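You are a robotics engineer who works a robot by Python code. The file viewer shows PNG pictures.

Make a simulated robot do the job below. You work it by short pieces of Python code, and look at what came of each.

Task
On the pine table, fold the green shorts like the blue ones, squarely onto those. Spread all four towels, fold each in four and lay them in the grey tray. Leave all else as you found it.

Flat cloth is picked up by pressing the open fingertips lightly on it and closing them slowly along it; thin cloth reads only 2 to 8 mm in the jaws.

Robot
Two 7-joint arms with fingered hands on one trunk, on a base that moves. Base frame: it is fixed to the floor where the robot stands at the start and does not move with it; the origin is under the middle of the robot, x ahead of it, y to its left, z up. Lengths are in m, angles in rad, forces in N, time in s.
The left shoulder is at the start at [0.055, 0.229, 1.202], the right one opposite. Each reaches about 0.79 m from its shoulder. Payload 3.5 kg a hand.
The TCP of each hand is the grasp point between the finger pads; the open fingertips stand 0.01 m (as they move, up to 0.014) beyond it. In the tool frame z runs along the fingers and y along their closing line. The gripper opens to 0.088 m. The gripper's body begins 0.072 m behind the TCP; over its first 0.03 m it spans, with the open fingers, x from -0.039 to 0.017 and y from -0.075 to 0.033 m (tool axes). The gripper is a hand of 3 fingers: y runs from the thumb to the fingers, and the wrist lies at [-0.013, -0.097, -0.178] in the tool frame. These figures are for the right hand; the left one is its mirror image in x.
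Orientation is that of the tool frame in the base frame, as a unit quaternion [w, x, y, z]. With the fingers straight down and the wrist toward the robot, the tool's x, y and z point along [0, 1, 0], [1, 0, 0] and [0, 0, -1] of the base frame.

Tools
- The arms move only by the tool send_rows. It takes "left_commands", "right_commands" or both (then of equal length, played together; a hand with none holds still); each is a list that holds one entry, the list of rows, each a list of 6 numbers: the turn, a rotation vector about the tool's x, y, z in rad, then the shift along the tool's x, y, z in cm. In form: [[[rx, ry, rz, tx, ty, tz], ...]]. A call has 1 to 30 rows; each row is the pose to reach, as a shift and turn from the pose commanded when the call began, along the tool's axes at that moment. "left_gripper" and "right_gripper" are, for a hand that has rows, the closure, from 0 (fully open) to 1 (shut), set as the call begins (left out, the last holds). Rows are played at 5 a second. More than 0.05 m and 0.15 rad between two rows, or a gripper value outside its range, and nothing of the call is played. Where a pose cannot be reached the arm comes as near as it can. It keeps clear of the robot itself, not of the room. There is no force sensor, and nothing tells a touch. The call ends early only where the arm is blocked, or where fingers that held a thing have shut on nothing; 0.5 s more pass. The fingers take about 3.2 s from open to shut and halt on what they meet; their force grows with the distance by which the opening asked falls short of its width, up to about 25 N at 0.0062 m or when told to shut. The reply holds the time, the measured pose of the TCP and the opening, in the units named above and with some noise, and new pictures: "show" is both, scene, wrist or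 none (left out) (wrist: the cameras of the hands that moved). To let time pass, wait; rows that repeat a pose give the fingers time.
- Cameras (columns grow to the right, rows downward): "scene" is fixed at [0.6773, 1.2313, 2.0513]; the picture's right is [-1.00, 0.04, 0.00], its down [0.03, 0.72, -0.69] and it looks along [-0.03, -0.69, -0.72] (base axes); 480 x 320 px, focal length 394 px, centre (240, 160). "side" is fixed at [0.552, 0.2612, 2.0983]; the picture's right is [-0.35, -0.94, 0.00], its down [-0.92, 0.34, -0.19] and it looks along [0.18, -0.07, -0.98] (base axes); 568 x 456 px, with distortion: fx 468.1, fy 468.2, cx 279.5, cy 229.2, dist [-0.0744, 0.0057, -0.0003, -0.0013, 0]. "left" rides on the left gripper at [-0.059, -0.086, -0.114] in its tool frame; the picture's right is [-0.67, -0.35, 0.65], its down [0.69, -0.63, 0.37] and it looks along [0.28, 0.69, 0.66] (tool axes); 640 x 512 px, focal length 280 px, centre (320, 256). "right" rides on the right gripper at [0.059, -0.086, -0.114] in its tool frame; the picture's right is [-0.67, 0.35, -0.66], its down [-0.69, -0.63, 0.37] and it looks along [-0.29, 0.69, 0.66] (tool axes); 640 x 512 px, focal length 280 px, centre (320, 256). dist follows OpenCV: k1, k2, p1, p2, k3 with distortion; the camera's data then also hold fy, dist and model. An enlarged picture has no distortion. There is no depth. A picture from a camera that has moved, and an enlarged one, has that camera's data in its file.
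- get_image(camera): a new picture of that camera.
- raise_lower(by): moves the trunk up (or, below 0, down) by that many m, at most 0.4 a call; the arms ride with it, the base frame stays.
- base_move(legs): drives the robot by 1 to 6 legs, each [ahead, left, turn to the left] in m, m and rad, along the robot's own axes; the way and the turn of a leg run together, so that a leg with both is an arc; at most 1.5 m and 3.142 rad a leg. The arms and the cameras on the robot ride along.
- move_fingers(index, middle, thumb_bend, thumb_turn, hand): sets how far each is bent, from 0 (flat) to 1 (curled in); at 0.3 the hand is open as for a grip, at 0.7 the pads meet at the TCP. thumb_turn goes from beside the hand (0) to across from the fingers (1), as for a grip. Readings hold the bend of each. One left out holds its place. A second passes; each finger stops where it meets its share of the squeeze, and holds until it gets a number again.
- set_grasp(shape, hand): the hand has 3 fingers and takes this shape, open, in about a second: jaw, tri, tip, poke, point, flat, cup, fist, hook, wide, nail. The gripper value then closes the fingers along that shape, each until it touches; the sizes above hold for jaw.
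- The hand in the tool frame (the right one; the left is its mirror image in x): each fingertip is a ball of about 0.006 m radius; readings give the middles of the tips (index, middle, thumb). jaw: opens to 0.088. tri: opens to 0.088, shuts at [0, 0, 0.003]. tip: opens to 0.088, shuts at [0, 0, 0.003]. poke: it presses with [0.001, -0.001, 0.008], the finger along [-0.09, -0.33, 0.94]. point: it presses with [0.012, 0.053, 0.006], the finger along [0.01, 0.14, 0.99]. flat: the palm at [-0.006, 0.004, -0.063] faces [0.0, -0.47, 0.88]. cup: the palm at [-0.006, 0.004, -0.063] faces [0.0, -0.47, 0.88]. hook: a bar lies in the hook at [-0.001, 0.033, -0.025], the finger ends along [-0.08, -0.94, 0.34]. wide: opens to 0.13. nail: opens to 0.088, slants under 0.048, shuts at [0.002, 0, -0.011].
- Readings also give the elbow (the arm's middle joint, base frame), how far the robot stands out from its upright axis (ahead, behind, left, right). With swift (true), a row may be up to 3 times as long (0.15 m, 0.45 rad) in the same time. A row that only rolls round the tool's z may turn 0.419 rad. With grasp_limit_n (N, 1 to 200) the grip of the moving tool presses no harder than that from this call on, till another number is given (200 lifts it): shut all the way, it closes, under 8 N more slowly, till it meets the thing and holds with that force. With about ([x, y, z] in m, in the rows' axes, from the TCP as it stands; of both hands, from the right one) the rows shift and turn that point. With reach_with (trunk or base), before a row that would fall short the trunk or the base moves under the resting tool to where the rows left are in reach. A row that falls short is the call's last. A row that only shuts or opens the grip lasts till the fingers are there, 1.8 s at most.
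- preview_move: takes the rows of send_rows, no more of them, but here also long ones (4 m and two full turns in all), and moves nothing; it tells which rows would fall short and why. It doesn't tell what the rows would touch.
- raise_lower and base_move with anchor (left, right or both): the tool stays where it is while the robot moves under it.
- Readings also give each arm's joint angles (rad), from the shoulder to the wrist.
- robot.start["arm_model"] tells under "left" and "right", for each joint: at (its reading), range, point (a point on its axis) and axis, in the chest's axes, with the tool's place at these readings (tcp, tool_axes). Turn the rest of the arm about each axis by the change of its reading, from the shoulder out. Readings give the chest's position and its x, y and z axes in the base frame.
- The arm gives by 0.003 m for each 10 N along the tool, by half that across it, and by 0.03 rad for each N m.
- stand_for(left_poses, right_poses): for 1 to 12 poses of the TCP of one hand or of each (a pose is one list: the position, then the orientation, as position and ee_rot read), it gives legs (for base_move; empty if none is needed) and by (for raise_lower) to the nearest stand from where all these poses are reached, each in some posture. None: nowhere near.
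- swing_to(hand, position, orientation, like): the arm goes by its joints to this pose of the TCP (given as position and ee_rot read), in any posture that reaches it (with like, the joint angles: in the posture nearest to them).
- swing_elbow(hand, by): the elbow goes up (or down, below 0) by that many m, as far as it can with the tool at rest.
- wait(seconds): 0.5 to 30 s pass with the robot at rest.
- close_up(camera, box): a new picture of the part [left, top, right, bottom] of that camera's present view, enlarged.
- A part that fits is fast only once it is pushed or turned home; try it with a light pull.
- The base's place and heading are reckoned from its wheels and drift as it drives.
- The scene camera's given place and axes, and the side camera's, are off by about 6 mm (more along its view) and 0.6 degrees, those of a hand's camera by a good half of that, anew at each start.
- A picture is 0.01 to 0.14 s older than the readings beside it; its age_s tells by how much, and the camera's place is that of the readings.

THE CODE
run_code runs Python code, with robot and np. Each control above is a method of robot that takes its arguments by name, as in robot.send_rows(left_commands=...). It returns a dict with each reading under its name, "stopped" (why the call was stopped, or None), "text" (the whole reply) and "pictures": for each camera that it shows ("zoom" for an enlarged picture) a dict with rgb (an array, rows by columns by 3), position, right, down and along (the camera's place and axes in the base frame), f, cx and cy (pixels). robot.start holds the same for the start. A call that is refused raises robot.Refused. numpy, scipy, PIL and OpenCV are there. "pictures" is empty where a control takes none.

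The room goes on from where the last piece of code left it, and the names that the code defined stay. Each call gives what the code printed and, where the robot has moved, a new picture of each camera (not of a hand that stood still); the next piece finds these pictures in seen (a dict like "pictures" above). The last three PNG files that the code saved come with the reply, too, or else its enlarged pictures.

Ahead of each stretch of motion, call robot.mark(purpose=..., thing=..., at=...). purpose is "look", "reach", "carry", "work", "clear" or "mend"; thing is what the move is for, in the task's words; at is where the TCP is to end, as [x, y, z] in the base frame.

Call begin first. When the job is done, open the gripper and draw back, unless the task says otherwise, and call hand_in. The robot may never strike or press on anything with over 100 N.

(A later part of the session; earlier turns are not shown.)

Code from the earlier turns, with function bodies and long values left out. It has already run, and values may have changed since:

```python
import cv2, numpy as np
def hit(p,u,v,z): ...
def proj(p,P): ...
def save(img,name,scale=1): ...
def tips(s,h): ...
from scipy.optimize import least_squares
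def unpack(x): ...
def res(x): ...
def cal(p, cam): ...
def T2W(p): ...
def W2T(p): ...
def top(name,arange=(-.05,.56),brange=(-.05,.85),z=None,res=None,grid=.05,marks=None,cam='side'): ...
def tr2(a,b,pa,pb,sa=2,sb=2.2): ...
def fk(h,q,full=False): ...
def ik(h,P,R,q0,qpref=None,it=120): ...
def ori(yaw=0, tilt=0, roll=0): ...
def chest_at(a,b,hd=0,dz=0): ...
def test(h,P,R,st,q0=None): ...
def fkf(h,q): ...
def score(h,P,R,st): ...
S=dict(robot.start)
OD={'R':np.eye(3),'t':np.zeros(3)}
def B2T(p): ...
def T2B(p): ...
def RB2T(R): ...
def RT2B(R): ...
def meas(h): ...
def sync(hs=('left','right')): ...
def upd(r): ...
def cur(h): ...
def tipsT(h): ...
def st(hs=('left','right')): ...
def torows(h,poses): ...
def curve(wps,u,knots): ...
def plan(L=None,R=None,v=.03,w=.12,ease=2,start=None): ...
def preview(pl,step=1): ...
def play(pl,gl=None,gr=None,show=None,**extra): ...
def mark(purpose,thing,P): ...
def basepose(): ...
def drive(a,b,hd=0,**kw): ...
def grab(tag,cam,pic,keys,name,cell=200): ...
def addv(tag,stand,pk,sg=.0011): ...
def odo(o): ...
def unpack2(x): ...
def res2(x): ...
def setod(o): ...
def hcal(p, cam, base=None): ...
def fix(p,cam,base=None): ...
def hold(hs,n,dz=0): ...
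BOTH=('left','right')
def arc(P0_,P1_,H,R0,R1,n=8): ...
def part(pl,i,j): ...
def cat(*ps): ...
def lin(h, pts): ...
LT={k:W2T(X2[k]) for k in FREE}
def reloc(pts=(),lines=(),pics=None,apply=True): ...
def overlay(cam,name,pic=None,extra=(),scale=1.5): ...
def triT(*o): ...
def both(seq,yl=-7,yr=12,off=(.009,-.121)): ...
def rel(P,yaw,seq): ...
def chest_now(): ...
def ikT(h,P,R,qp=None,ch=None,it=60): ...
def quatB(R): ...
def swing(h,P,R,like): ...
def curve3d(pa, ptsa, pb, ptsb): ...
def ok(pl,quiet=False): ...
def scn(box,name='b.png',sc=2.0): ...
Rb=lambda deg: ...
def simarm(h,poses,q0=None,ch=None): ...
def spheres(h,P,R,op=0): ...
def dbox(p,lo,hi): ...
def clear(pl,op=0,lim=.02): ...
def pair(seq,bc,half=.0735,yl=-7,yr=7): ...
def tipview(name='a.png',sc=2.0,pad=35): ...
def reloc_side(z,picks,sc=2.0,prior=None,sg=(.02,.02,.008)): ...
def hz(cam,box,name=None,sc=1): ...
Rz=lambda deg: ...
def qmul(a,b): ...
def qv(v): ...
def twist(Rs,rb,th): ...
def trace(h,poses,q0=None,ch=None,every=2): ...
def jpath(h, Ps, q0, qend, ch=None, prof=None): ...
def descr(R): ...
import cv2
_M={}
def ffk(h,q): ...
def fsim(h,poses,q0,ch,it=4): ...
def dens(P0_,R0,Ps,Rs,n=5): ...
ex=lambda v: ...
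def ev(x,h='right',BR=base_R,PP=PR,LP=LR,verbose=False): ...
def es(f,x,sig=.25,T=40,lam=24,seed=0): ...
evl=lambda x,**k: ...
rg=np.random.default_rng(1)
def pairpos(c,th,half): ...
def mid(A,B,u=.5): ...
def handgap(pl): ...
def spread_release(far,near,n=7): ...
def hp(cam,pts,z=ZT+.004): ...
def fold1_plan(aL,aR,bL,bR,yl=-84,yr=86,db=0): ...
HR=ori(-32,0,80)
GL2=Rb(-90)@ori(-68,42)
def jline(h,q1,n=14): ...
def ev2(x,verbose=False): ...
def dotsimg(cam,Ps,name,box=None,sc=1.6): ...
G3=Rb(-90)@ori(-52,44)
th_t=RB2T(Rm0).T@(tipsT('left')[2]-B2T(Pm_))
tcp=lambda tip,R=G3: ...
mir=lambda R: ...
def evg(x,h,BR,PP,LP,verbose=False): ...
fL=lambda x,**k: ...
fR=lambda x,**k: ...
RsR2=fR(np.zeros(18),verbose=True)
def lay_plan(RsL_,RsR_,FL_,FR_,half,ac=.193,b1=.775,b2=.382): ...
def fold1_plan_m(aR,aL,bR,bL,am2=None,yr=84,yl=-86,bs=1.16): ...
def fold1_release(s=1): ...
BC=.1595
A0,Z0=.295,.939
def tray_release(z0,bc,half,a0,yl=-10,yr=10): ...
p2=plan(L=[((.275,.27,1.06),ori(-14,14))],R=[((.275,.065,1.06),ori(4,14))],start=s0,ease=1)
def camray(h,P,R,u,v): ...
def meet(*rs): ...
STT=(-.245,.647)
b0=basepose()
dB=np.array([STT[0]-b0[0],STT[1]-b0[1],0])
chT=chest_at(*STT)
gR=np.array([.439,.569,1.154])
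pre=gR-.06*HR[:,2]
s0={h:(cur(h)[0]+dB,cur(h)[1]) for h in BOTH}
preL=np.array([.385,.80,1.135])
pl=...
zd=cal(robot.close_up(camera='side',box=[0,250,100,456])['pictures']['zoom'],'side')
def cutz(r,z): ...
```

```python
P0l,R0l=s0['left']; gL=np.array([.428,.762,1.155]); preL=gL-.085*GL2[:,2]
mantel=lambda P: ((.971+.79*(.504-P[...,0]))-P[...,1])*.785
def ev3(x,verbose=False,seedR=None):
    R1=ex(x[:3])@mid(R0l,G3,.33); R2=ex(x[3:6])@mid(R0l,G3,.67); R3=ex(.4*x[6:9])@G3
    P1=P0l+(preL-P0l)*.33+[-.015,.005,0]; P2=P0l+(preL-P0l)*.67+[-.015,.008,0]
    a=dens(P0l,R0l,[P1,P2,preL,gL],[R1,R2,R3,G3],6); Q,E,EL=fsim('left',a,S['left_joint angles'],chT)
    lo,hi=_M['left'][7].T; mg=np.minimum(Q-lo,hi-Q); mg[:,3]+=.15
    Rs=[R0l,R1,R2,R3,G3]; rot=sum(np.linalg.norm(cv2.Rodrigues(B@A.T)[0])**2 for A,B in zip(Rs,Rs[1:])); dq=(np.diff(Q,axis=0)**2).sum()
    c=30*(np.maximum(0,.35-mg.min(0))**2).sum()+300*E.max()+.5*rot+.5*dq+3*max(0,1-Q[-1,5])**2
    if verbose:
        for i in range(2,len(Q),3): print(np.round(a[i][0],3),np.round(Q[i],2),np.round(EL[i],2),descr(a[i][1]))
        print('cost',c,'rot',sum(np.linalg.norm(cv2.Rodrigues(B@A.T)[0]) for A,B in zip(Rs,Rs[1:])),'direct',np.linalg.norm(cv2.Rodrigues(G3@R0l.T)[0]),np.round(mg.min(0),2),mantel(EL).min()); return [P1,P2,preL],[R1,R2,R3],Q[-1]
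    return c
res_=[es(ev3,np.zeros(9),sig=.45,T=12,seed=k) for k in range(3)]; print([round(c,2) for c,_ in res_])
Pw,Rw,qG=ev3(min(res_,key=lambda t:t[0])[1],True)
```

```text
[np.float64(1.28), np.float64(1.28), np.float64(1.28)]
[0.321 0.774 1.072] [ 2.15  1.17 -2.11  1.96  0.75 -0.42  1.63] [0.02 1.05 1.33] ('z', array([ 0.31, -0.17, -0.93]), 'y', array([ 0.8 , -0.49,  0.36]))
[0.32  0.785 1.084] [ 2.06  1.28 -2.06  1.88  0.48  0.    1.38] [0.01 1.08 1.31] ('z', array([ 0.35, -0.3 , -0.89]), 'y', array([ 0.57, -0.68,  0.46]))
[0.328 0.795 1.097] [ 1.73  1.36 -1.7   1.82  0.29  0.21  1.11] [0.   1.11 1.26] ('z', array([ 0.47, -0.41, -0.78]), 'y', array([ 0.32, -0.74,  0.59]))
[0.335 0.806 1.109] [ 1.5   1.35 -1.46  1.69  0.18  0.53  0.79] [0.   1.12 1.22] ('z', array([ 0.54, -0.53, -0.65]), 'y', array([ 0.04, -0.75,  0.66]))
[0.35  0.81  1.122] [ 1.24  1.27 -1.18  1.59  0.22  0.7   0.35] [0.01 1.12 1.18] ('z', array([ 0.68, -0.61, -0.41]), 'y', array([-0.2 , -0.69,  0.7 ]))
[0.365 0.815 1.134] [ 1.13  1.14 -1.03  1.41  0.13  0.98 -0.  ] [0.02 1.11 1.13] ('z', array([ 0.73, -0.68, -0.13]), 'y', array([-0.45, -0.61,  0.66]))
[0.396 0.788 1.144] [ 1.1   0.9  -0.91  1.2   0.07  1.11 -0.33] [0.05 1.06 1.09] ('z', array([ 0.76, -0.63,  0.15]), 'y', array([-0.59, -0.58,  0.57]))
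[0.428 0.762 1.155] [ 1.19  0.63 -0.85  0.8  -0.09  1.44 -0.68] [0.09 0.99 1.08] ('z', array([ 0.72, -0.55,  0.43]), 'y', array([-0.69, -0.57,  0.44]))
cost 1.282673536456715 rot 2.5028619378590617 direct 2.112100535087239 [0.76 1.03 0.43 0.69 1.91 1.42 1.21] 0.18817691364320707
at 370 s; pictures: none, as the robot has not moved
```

```python
mark('reach','teal towel',(.32,.66,1.06))
drive(*STT); st()
z=tipview('a.png',pad=30)
zd=cal(robot.close_up(camera='side',box=[0,120,80,210])['pictures']['zoom'],'side'); save(zd['rgb'],'b.png',2)
zs=scn([30,220,130,320],'c.png',2.2)
```

```text
base [-0.252   0.6439  0.0138]
left T [0.3142 0.7665 1.0608] err [0. 0. 0.] [0. 0. 0.] open 0.0385 bend [0.52, 0.52, 0.54, 1.0] 
    q [2.243, 1.004, -2.155, 1.95, 1.065, -0.737, 1.857] elbow [0.03 1.01 1.36] tipz [1.0637 1.0627 1.0514]
right T [0.3162 0.5621 1.0605] err [0. 0. 0.] [0. 0. 0.] open 0.0401 bend [0.52, 0.52, 0.51, 1.0] 
    q [1.365, 0.838, -0.955, 1.916, 1.244, -1.775, 1.754] elbow [0.08 0.28 1.15] tipz [1.0634 1.0634 1.0526]
t 373.0 chest [-0.2437  0.6447  1.1712]
at 373 s; pictures: scene, right, left, side, a.png, b.png, c.png
```

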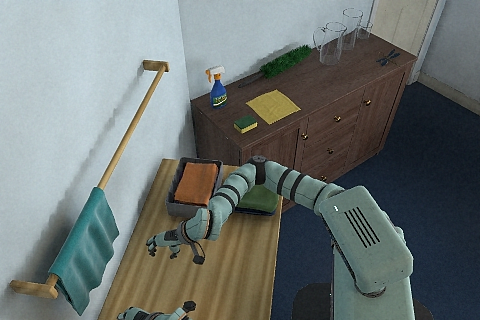

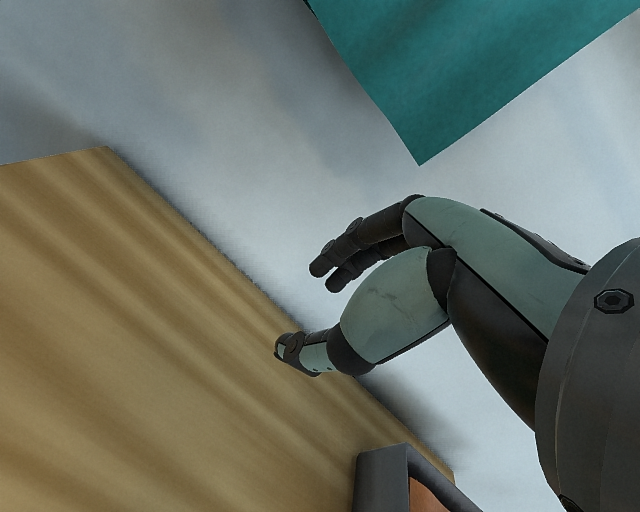

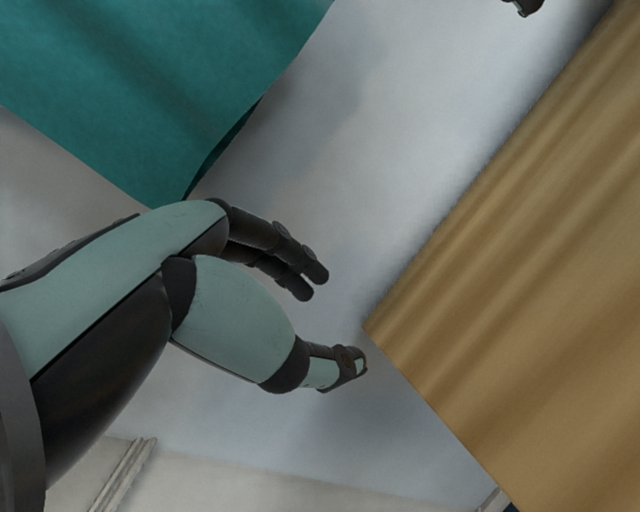

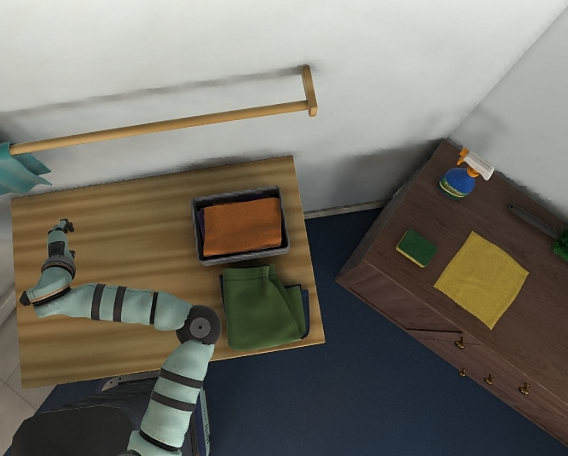

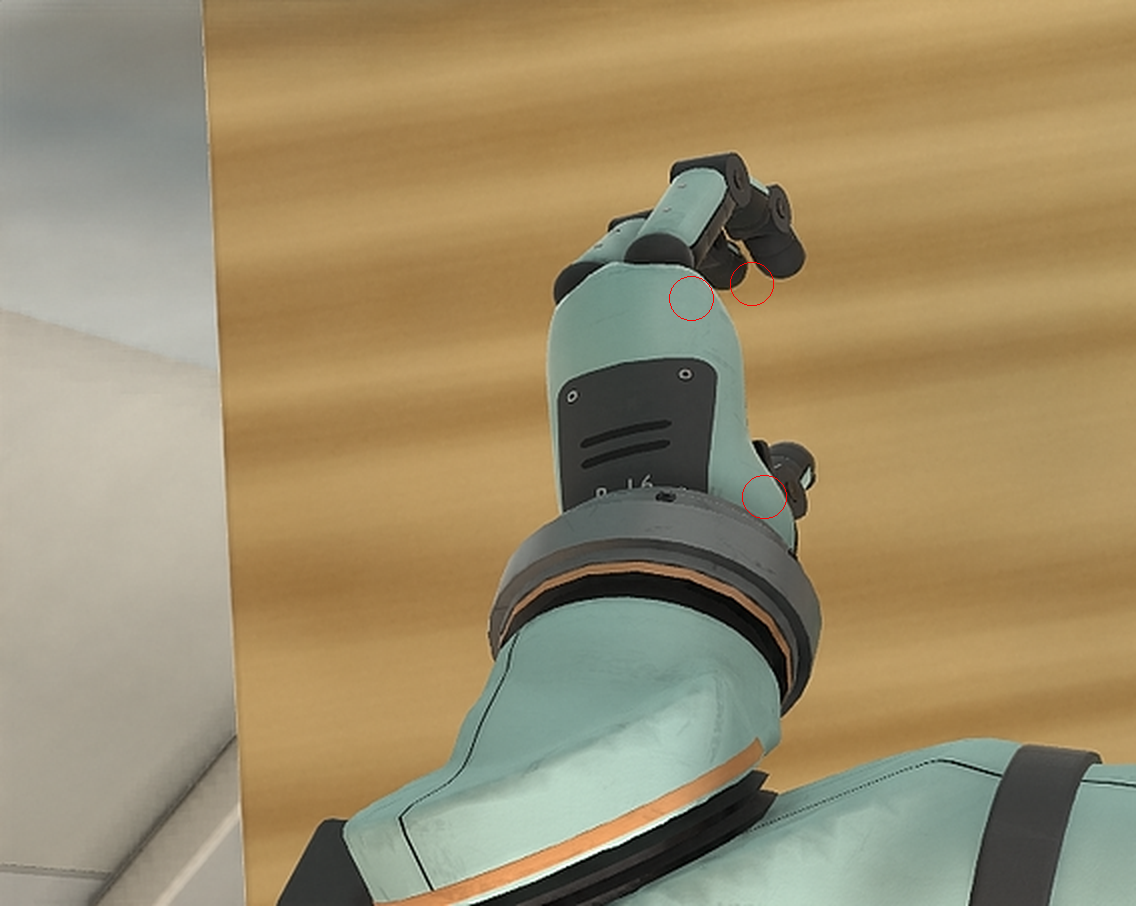

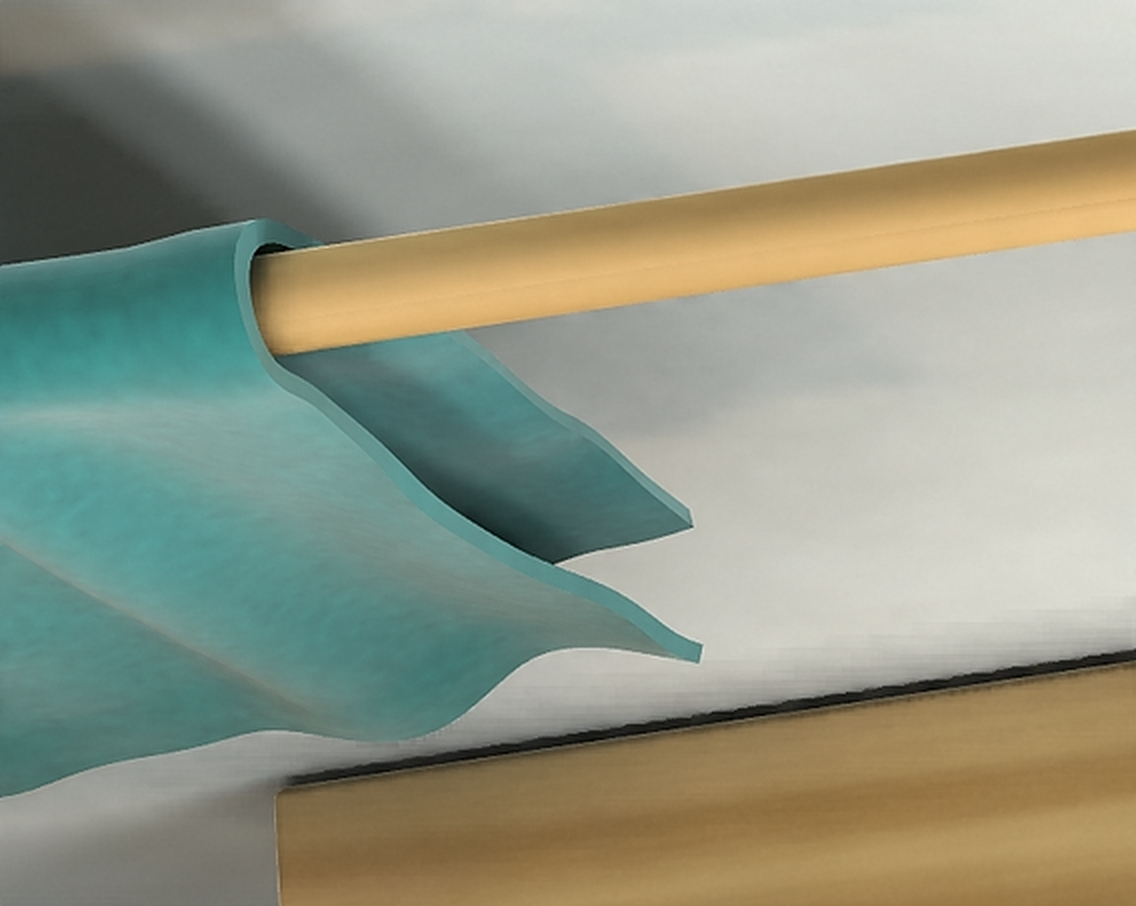

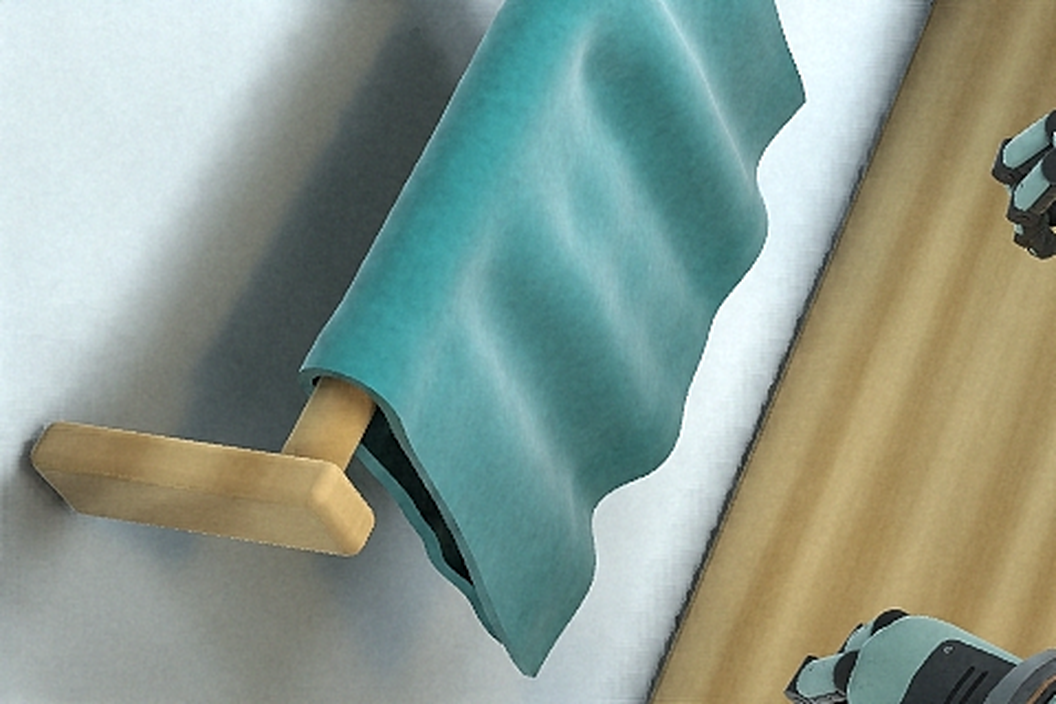

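```python
reloc_side(z,{('right',1):(782,256),('right',0):(723,267),('right',2):(792,464)})
TFR,e=triT((zs,805/2.2,101/2.2),(zd,701/2,655/2)); print(TFR,e)
reloc([('right',105,146,'FL'),('right',455,472,'FR'),('left',363,329,'FL'),('right',420,166,TFR)],apply=False)
pr_=hcal(seen['right'],'right'); print(triT((pr_,420,166),(zd,701/2,655/2)),triT((pr_,420,166),(zs,805/2.2,101/2.2)))
print('back corner',[np.round(W2T(hit(zd,692/2,522/2,zz)),3) for zz in (1.14,1.15)])
print('hem',[tuple(np.round(W2T(hit(zd,u/2,v/2,1.139))[:2],3)) for u,v in [(701,655),(640,654),(570,648),(500,685),(420,738)]])
print('left corner',[np.round(W2T(hit(zs,532/2.2,676/2.2,zz)),3) for zz in (1.135,1.14,1.145)])
print(np.round(basepose(),4)); st()
```

```text
odo [ 0.0002 -0.0191 -0.0322] -> [ 0.0051 -0.0275 -0.0342] [-0.1 -0.6 -0.4  0.2  0.5  0.5  0.2 -0.4 -0.2]
[0.4354 0.5521 1.1377] [0.001, 0.001]
odo [ 0.0051 -0.0275 -0.0342] -> [ 0.0051 -0.0198 -0.0669] res [-0.3 -1.1 -1.   0.3 -1.5 -0.5  0.1  1. ]
(array([0.4374, 0.5547, 1.137 ]), [0.0019, 0.0019]) (array([0.4336, 0.5554, 1.139 ]), [0.0021, 0.0021])
back corner [array([0.466, 0.551, 1.14 ]), array([0.462, 0.547, 1.15 ])]
hem [(np.float64(0.436), np.float64(0.552)), (np.float64(0.438), np.float64(0.565)), (np.float64(0.442), np.float64(0.58)), (np.float64(0.436), np.float64(0.595)), (np.float64(0.427), np.float64(0.613))]
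left corner [array([0.443, 0.78 , 1.135]), array([0.441, 0.781, 1.14 ]), array([0.439, 0.783, 1.145])]
[-0.2452  0.6372  0.0118]
left T [0.3213 0.7587 1.0608] err [0. 0. 0.] [0. 0. 0.] open 0.0385 bend [0.52, 0.52, 0.54, 1.0] 
    q [2.243, 1.004, -2.155, 1.95, 1.065, -0.737, 1.857] elbow [0.04 1.   1.36] tipz [1.0637 1.0627 1.0514]
right T [0.3229 0.5543 1.0605] err [0. 0. 0.] [0. 0. 0.] open 0.0401 bend [0.52, 0.52, 0.51, 1.0] 
    q [1.365, 0.838, -0.955, 1.916, 1.244, -1.775, 1.754] elbow [0.09 0.27 1.15] tipz [1.0634 1.0634 1.0526]
t 373.0 chest [-0.2369  0.638   1.1712]
at 373 s; pictures: none, as the robot has not moved
```

```python
def reloc_all(z,picks,pts,sc=2.0,sg=(.02,.02,.03)):
    o0=OD['o'].copy()
    def f(o):
        OD['o']=o; R,t=odo(o); r=[]; pc={c:hcal(seen[c],c) for c in {p[0] for p in pts}}
        for (h,i),(u,v) in picks.items(): r+=list((proj(z,R@tips(S,h)[i]+t)[0]*sc-[u,v])/5)
        for cam,u,v,Xt in pts: r+=list((proj(pc[cam],T2W(LT[Xt] if isinstance(Xt,str) else np.array(Xt)))[0]-[u,v])/1.5)
        return np.r_[r,(o-o0)/sg]
    print('before',np.round(f(o0),1)); s=least_squares(f,o0,x_scale=.01); OD['o']=o0; print(o0,'->',s.x,np.round(s.fun,1)); return s.x
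o=reloc_all(z,{('right',1):(782,256),('right',0):(723,267),('right',2):(792,464)},[('right',105,146,'FL'),('right',455,472,'FR'),('left',363,329,'FL'),('right',420,166,TFR)])
setod(o); print(np.round(basepose(),4)); st()
overlay('right','a.png'); overlay('left','b.png')
```

```text
before [-0.  -0.5 -0.3  0.1  0.4  0.4  7.6  1.3  1.6  7.8 -1.3 -5.6  2.2  3.5
  0.   0.   0. ]
[ 0.0051 -0.0275 -0.0342] -> [ 0.0034 -0.0181 -0.0686] [ 0.6 -0.8  0.3 -0.6 -0.4  0.1  0.7 -0.8 -0.9 -0.7 -1.3 -1.   0.3  1.
 -0.1  0.5 -1.1]
[-0.2414  0.6568 -0.0226]
left T [0.329  0.7587 1.0608] err [0. 0. 0.] [0. 0. 0.] open 0.0385 bend [0.52, 0.52, 0.54, 1.0] 
    q [2.243, 1.004, -2.155, 1.95, 1.065, -0.737, 1.857] elbow [0.05 1.01 1.36] tipz [1.0637 1.0627 1.0514]
right T [0.3235 0.5543 1.0605] err [0. 0. 0.] [0. 0. 0.] open 0.0401 bend [0.52, 0.52, 0.51, 1.0] 
    q [1.365, 0.838, -0.955, 1.916, 1.244, -1.775, 1.754] elbow [0.08 0.28 1.15] tipz [1.0634 1.0634 1.0526]
t 373.0 chest [-0.2331  0.6572  1.1712]
at 373 s; pictures: a.png, b.png
```

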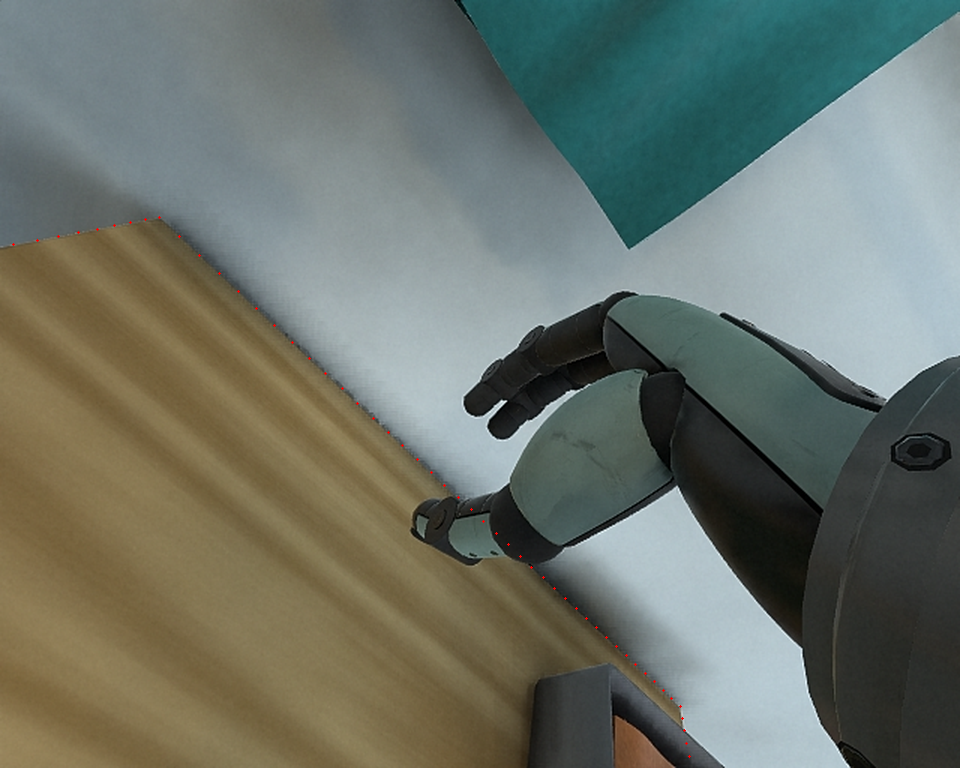

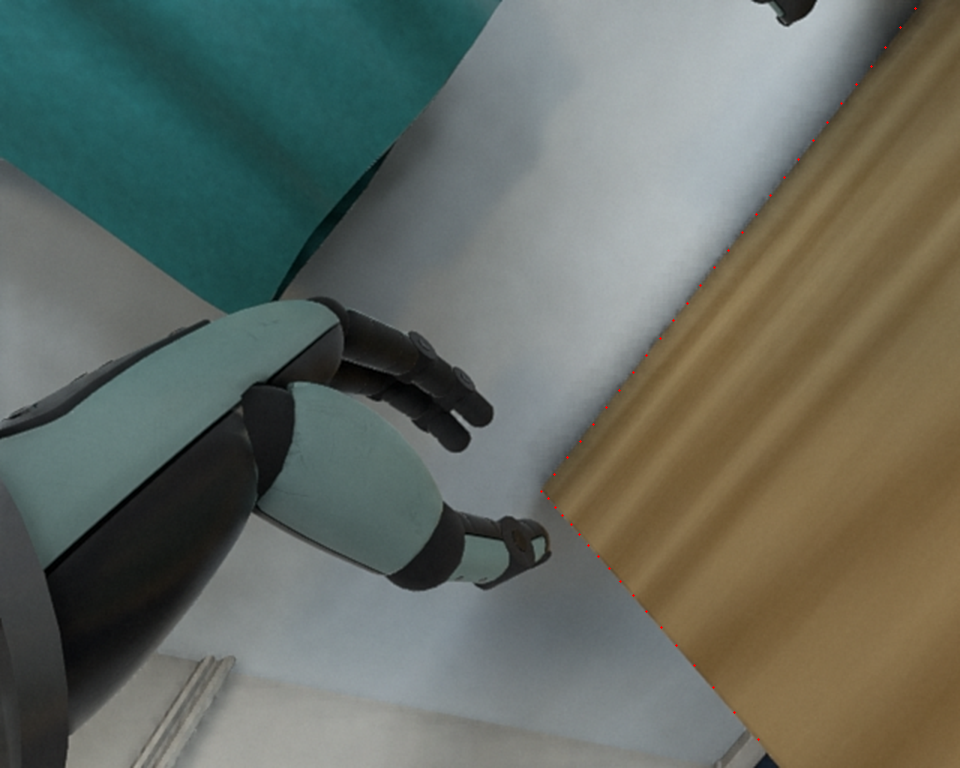

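```python
chT=chest_now(); P0l,R0l=cur('left'); gL=np.array([.428,.757,1.155]); preL=gL-.08*GL2[:,2]
x0=min(res_,key=lambda t:t[0])[1]; _,x3=es(ev3,x0,sig=.1,T=6); Pw,Rw,qG=ev3(x3,True)
gR=np.array([.4385,.569,1.154]); pre=gR-.06*HR[:,2]; P0r,R0r=cur('right')
Pr=[P0r+(pre-P0r)*.33+[-.012,-.018,.012],P0r+(pre-P0r)*.67+[-.008,-.014,.012],pre]; Rr=[mid(R0r,HR,.33),mid(R0r,HR,.67),HR]
pl=plan(L=list(zip(Pw,Rw)),R=list(zip(Pr,Rr)),w=.135)
print(len(pl['left'])); simarm('right',pl['right']); simarm('left',pl['left']); clear(pl,op=.017,lim=.03); print(handgap(pl))
for k in range(5):
    D=ex(rg.normal(0,.025,3)); Q,E,EL=fsim('left',[(p,D@r) for p,r in pl['left']],S['left_joint angles'],chT); print(np.round(Q[-1],2),round(E.max(),4),mantel(EL).min())
assert ok(pl)
mark('reach','teal towel',pre)
r=play(pl,gr=.7,gl=.55); st()
z=tipview('a.png',pad=30)
OC=[TFR,(.463,.548,1.147),(.441,.781,1.14)]
pr_=dotsimg('right',OC,'b.png'); pl_=dotsimg('left',OC,'c.png')
```

```text
[0.328 0.769 1.073] [ 2.16  1.16 -2.12  1.96  0.77 -0.42  1.61] [0.04 1.05 1.34] ('z', array([ 0.31, -0.16, -0.94]), 'y', array([ 0.79, -0.51,  0.35]))
[0.327 0.78  1.085] [ 2.1   1.26 -2.1   1.89  0.52 -0.02  1.36] [0.02 1.08 1.32] ('z', array([ 0.34, -0.28, -0.9 ]), 'y', array([ 0.57, -0.7 ,  0.43]))
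[0.334 0.789 1.098] [ 1.77  1.36 -1.74  1.85  0.32  0.14  1.12] [0.02 1.11 1.27] ('z', array([ 0.48, -0.38, -0.79]), 'y', array([ 0.32, -0.76,  0.56]))
[0.34  0.799 1.11 ] [ 1.5   1.37 -1.45  1.75  0.2   0.41  0.8 ] [0.01 1.13 1.23] ('z', array([ 0.57, -0.5 , -0.66]), 'y', array([ 0.05, -0.77,  0.63]))
[0.355 0.803 1.123] [ 1.22  1.29 -1.14  1.65  0.22  0.59  0.38] [0.02 1.13 1.18] ('z', array([ 0.69, -0.58, -0.43]), 'y', array([-0.19, -0.72,  0.67]))
[0.369 0.807 1.135] [ 1.1   1.16 -0.99  1.48  0.13  0.87  0.04] [0.03 1.12 1.14] ('z', array([ 0.73, -0.66, -0.17]), 'y', array([-0.43, -0.64,  0.64]))
[0.398 0.782 1.145] [ 1.05  0.92 -0.85  1.28  0.06  1.02 -0.31] [0.06 1.07 1.09] ('z', array([ 0.77, -0.62,  0.13]), 'y', array([-0.57, -0.59,  0.56]))
[0.428 0.757 1.155] [ 1.13  0.65 -0.79  0.89 -0.1   1.37 -0.67] [0.09 1.   1.07] ('z', array([ 0.72, -0.55,  0.43]), 'y', array([-0.69, -0.57,  0.44]))
cost 1.2509692614292591 rot 2.474072375017256 direct 2.10182825044853 [0.76 1.05 0.42 0.7  1.91 1.5  1.22] 0.17812234043339664
16
right sim q [ 0.94  0.74 -0.4   1.77  0.74 -0.94  2.25] elbow [0.04 0.26 1.04] min elbow z 1.04 limit margin 0.57 err 0.0
left sim q [ 1.08  1.16 -0.96  1.48  0.1   0.86  0.06] elbow [0.03 1.12 1.13] min elbow z 1.13 limit margin 0.42 err 0.0
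left {}
right {}
0.092
[ 1.04  1.12 -0.89  1.45 -0.    0.89  0.1 ] 0.0001 0.1782036431939258
[ 1.02  1.11 -0.85  1.47 -0.02  0.86  0.12] 0.0001 0.17829299571938934
[ 1.12  1.17 -1.03  1.47  0.15  0.89  0.02] 0.0 0.17812889781317048
[ 1.17  1.2  -1.1   1.5   0.23  0.86 -0.  ] 0.0 0.1782079039437488
[ 1.13  1.17 -1.06  1.47  0.19  0.9   0.01] 0.0 0.1781127535380307
left T [0.3705 0.8087 1.1344] err [ 2.   2.1 -0.5] [-0.004  0.003  0.001] open 0.0385 bend [0.52, 0.52, 0.54, 1.0] 
    q [1.11, 1.171, -1.005, 1.491, 0.154, 0.859, 0.031] elbow [0.03 1.12 1.14] tipz [1.1468 1.1568 1.1176]
right T [0.4076 0.5213 1.1644] err [ 0.4  2.4 -0. ] [0.002 0.002 0.003] open 0.0269 bend [0.58, 0.58, 0.58, 1.0] 
    q [0.932, 0.726, -0.375, 1.782, 0.757, -0.956, 2.229] elbow [0.04 0.26 1.04] tipz [1.1691 1.1549 1.1642]
t 377.3 chest [-0.2327  0.6599  1.1712]
at 377 s; pictures: scene, right, left, side, a.png, b.png, c.png
```

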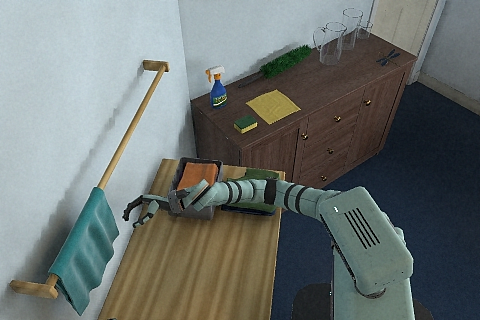

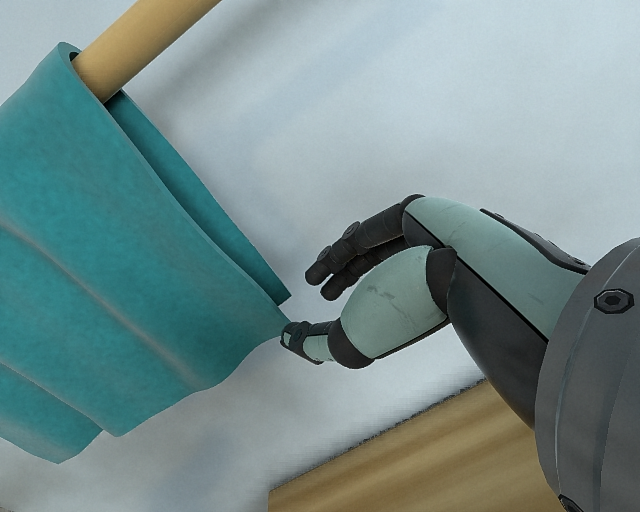

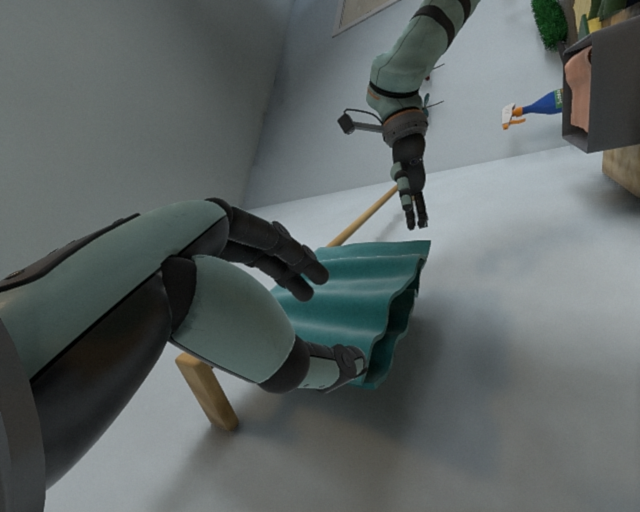

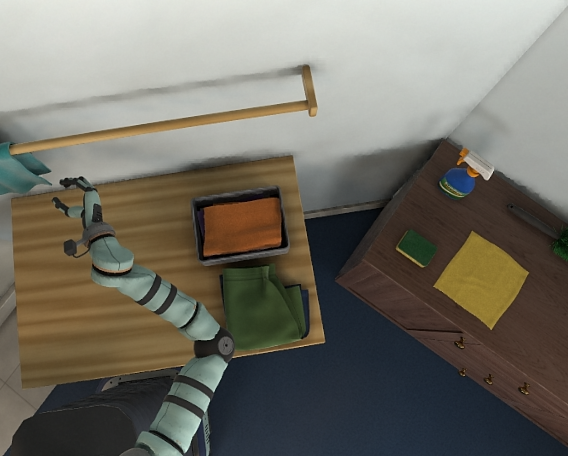

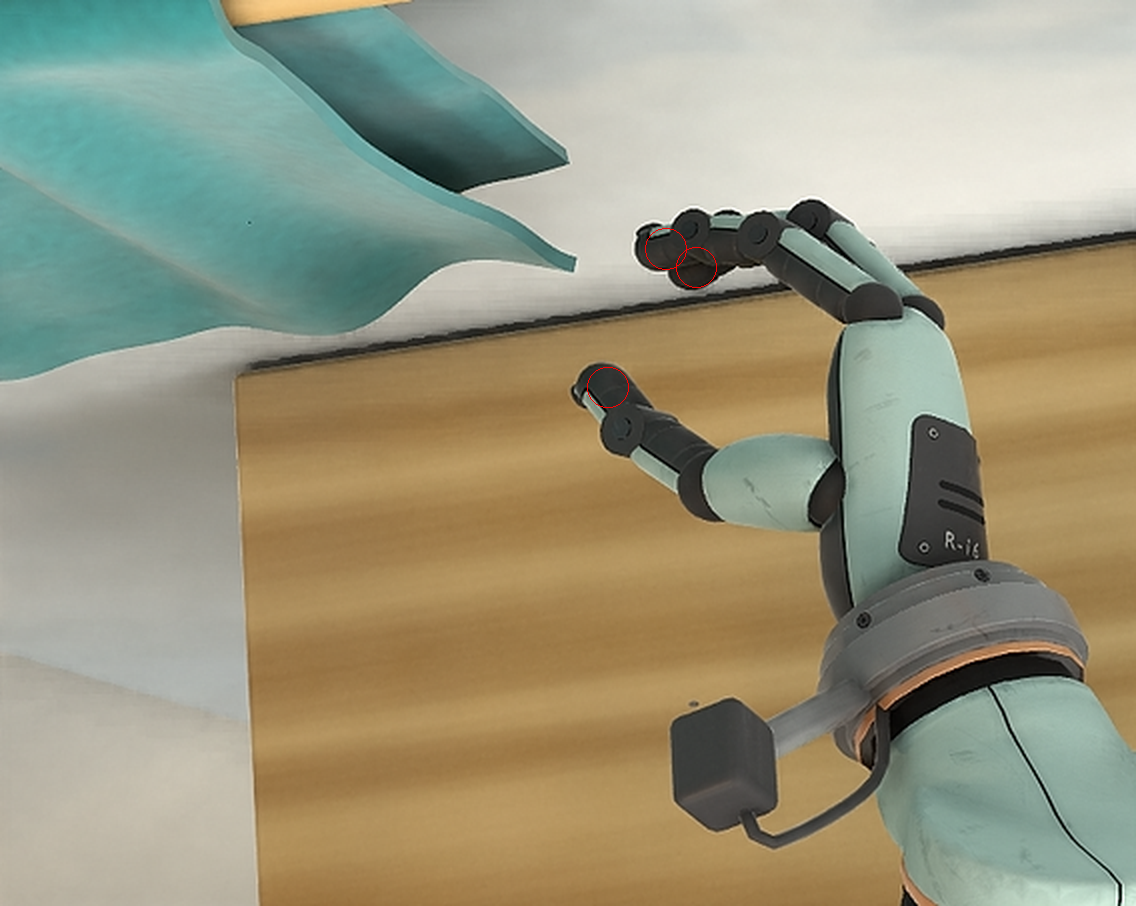

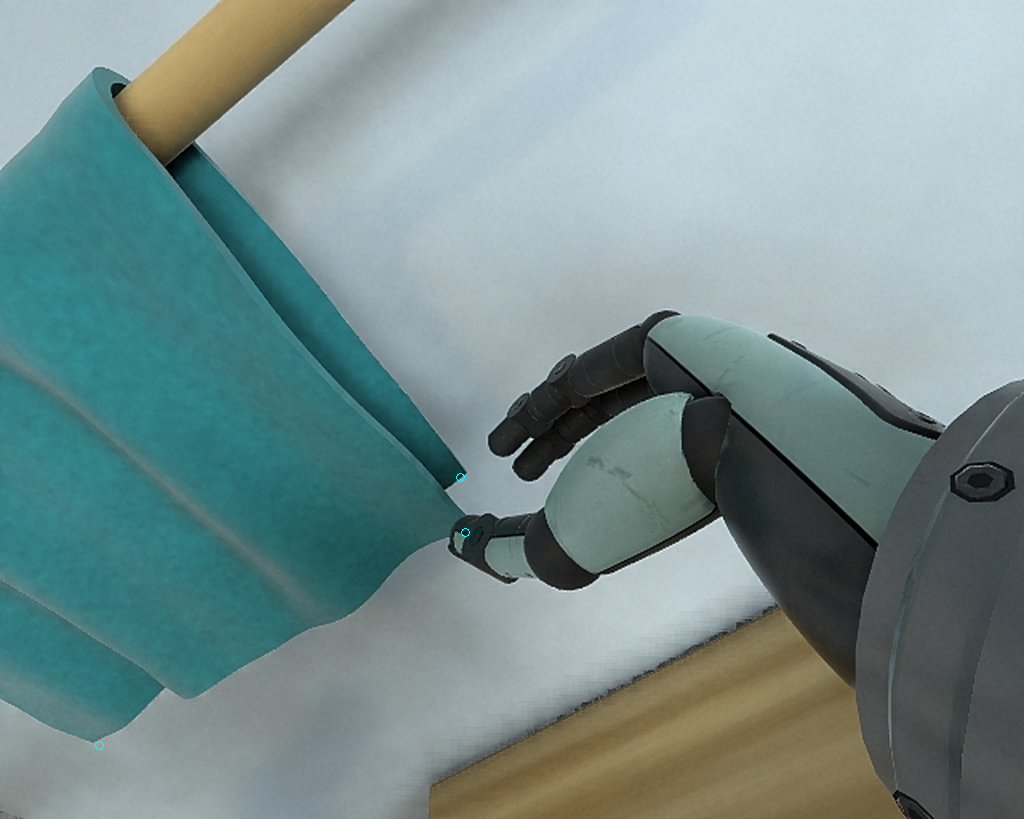

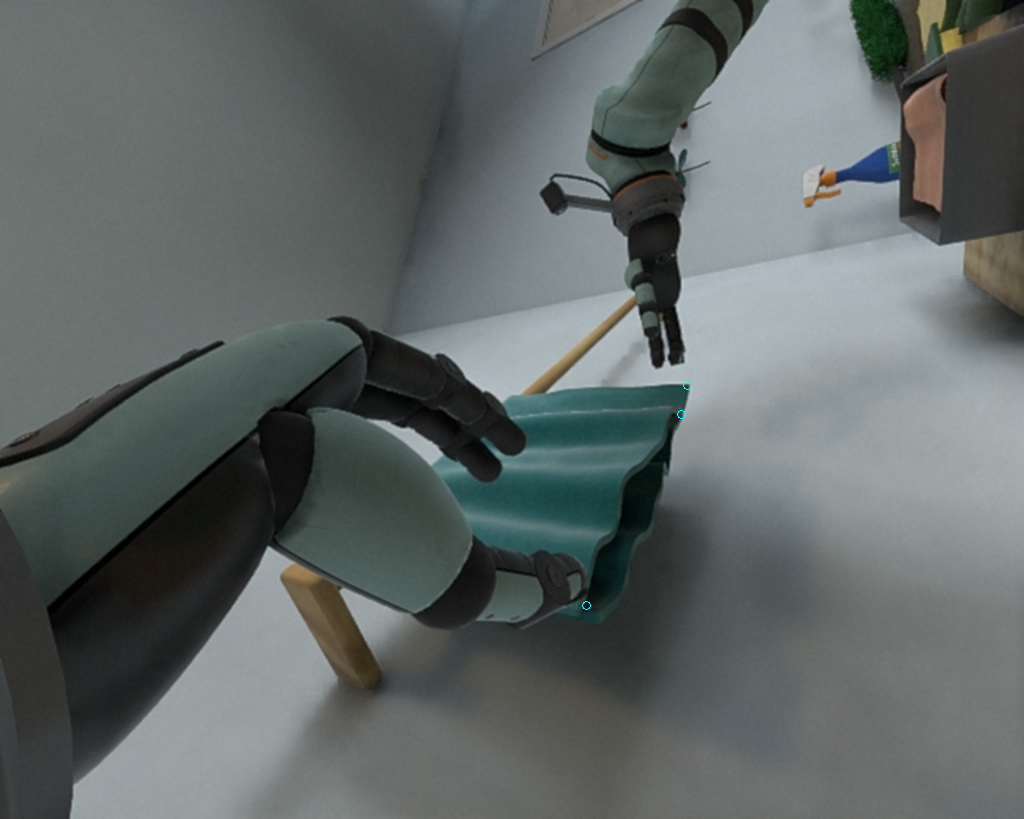

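```python
gR=np.array([.439,.5675,1.154])
mark('reach','teal towel',gR)
r=play(plan(R=[(gR-.02*HR[:,2],HR),(gR,HR)],v=.016)); st(['right'])
p=hz('right',[200,200,440,400],'b.png',1.2)
r=play(hold(['right'],5),gr=1,grasp_limit_n=10); st(['right'])
mark('work','teal towel (take off the rail)',(.363,.574,1.168))
r=play(plan(R=[((.398,.571,1.157),Rb(10)@HR),((.363,.574,1.168),Rb(18)@HR)],v=.02)); st(['right'])
zl=hz('left',[330,280,450,410],'c.png',1.6)
zs=scn([45,250,125,320],'a.png',2.2)
```

```text
right T [0.4402 0.5689 1.1533] err [ 1.2  1.4 -0.7] [0.001 0.004 0.004] open 0.0269 bend [0.58, 0.58, 0.58, 1.0] 
    q [1.026, 0.583, -0.443, 1.614, 0.635, -0.913, 2.227] elbow [0.06 0.31 1.04] tipz [1.158  1.1438 1.1532]
t 379.7 chest [-0.2325  0.6601  1.1711]
right T [0.4396 0.5694 1.1537] err [ 0.6  1.9 -0.3] [0.001 0.004 0.004] open 0.0 bend [0.7, 0.71, 0.7, 1.0] 
    q [1.026, 0.583, -0.443, 1.618, 0.635, -0.916, 2.229] elbow [0.06 0.31 1.04] tipz [1.1571 1.1438 1.1521]
t 382.4 chest [-0.2325  0.6601  1.1711]
right T [0.3633 0.576  1.1678] err [ 0.3  2.  -0.2] [ 0.     0.001 -0.   ] open 0.0 bend [0.7, 0.71, 0.7, 1.0] 
    q [1.084, 0.672, -0.415, 1.888, 1.086, -1.524, 2.573] elbow [0.07 0.29 1.07] tipz [1.1697 1.1577 1.1679]
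t 384.1 chest [-0.2326  0.6601  1.1707]
at 385 s; pictures: scene, right, side, b.png, c.png, a.png
```

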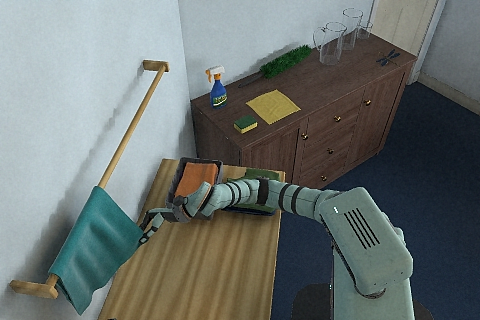

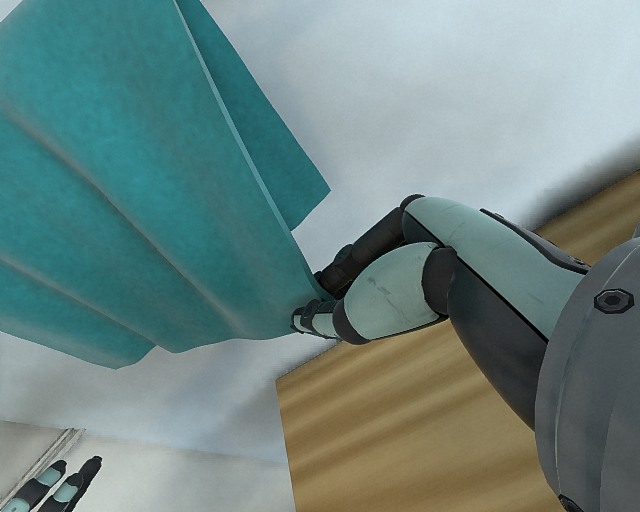

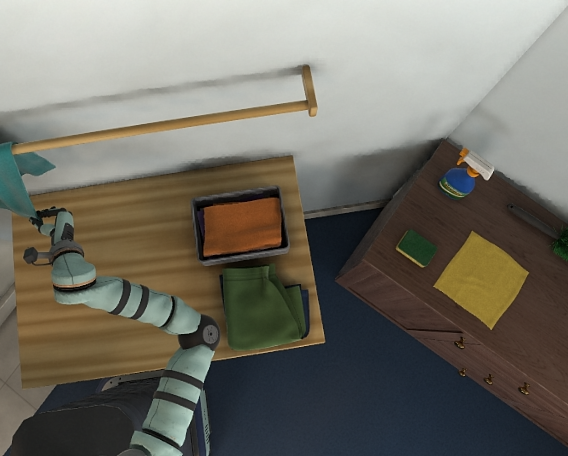

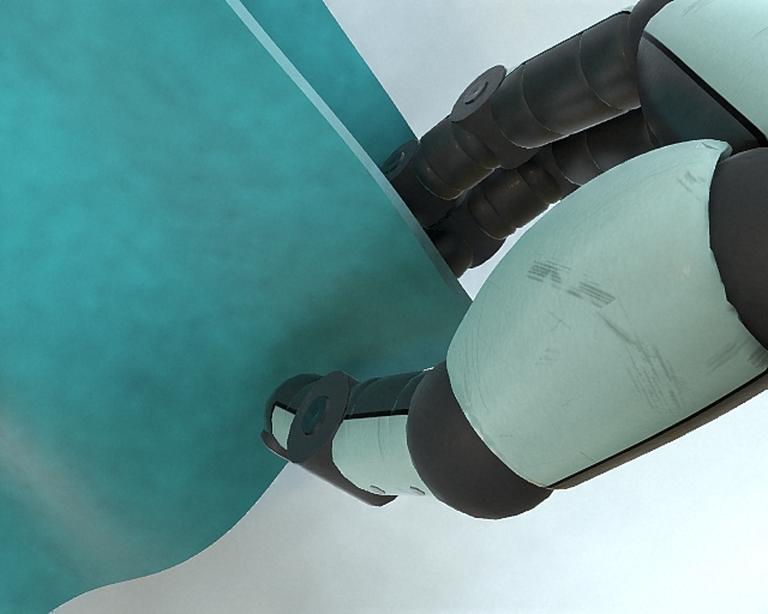

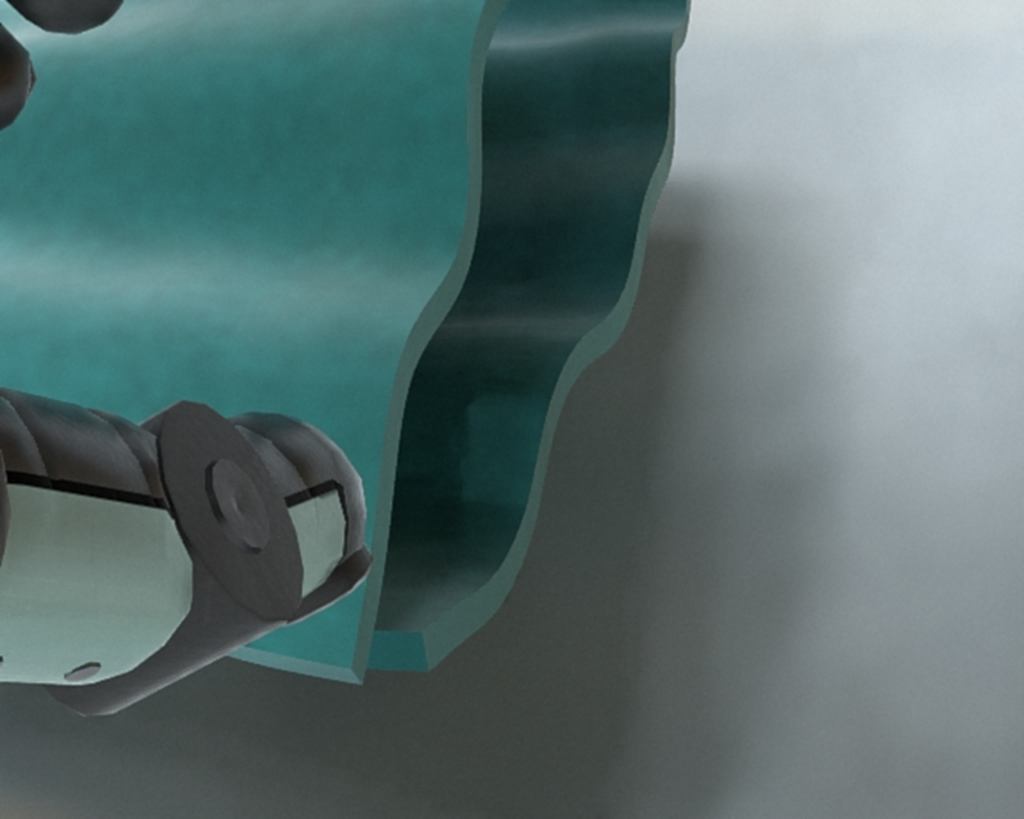

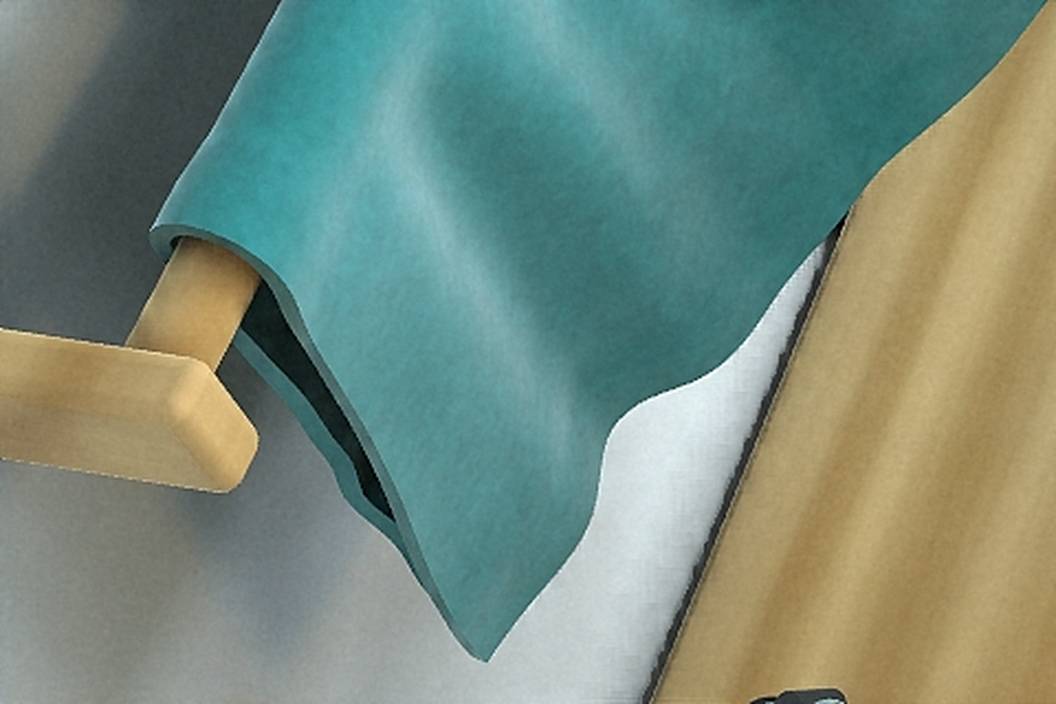

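```python
pr_=hcal(seen['right'],'right')
print('FL',triT((zl,358/1.6,678/1.6),(zs,482/2.2,659/2.2)),triT((pr_,115,368),(zs,482/2.2,659/2.2)),triT((pr_,115,368),(zl,358/1.6,678/1.6)))
fh=[(358,678),(375,580),(390,470),(405,370),(430,315),(465,255),(475,150)]; bh=[(425,650),(470,615),(510,570),(535,480),(560,390),(590,345),(630,290)]
fmt=lambda L:[tuple(float(x) for x in np.round(p[:2],3)) for p in L]
for zz in (1.139,1.143):
    print(zz,'front',fmt([W2T(hit(zl,u/1.6,v/1.6,zz)) for u,v in fh])); print('  back',fmt([W2T(hit(zl,u/1.6,v/1.6,zz)) for u,v in bh]))
print('scene',fmt([W2T(hit(zs,u/2.2,v/2.2,1.141)) for u,v in [(486,660),(540,590),(590,525),(603,460),(625,410),(725,362)]]))
print(W2T(zl['position']))
```

```text
FL (array([0.4433, 0.7827, 1.1405]), [0.0028, 0.0028]) (array([0.4417, 0.7809, 1.1441]), [0.0018, 0.0018]) (array([0.4463, 0.7843, 1.142 ]), [0.0008, 0.0008])
1.139 front [(0.442, 0.787), (0.437, 0.779), (0.43, 0.77), (0.423, 0.761), (0.422, 0.751), (0.423, 0.739), (0.414, 0.729)]
  back [(0.453, 0.772), (0.461, 0.76), (0.466, 0.747), (0.463, 0.734), (0.46, 0.719), (0.464, 0.705), (0.469, 0.685)]
1.143 front [(0.45, 0.781), (0.444, 0.772), (0.436, 0.763), (0.43, 0.753), (0.429, 0.744), (0.43, 0.73), (0.42, 0.72)]
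  back [(0.461, 0.766), (0.469, 0.753), (0.475, 0.739), (0.472, 0.725), (0.468, 0.71), (0.472, 0.696), (0.478, 0.674)]
scene [(0.44, 0.781), (0.435, 0.763), (0.43, 0.747), (0.433, 0.731), (0.433, 0.718), (0.414, 0.702)]
[0.2913 0.9074 1.057 ]
at 385 s; pictures: none, as the robot has not moved
```

```python
off=np.array([-.001,-.0015,0]); Rc=cur('left')[1]; Rh=mid(Rc,G3,.85)
tips_=[(.424,.786,1.118),(.446,.765,1.127),(.448,.763,1.138),(.4435,.7655,1.1445)]
pl=plan(L=[(tcp(np.array(t)+off,R_),R_) for t,R_ in zip(tips_,[Rh,G3,G3,G3])],v=.012,w=.11)
print(len(pl['left']),np.round([p+R@th_t for p,R in pl['left']],3)); simarm('left',pl['left']); clear(pl,op=.017)
print('mantel',min(mantel(c)-r_ for P,R in pl['left'] for c,r_ in spheres('left',P,R)))
assert ok(pl)
mark('reach','teal towel',pl['left'][-1][0])
r=play(pl); st(['left']); print(tipsT('left'))
zl=hz('left',[230,200,450,440],'c.png',1.6)
zs=scn([45,250,125,320],'a.png',2.2)
```

```text
12 [[0.385 0.819 1.117]
 [0.389 0.815 1.116]
 [0.397 0.808 1.115]
 [0.404 0.801 1.116]
 [0.412 0.795 1.116]
 [0.42  0.788 1.117]
 [0.428 0.78  1.119]
 [0.437 0.771 1.121]
 [0.444 0.764 1.126]
 [0.447 0.762 1.135]
 [0.445 0.762 1.142]
 [0.442 0.764 1.145]]
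left sim q [ 1.12  0.66 -0.8   0.95 -0.07  1.32 -0.68] elbow [0.09 1.   1.07] min elbow z 1.06 limit margin 0.86 err 0.0
left {'teal': (-0.006, 10, 0)}
mantel 0.07360268110781472
left T [0.4234 0.7527 1.1541] err [ 1.5  1.8 -0.1] [ 0.001 -0.001 -0.003] open 0.0385 bend [0.52, 0.52, 0.54, 1.0] 
    q [1.112, 0.663, -0.778, 0.967, -0.084, 1.309, -0.668] elbow [0.09 1.01 1.07] tipz [1.1632 1.1744 1.1444]
t 388.0 chest [-0.2323  0.6596  1.1707]
[[0.4076 0.7326 1.1632]
 [0.409  0.7419 1.1744]
 [0.4438 0.7659 1.1444]]
at 388 s; pictures: scene, left, side, c.png, a.png
```

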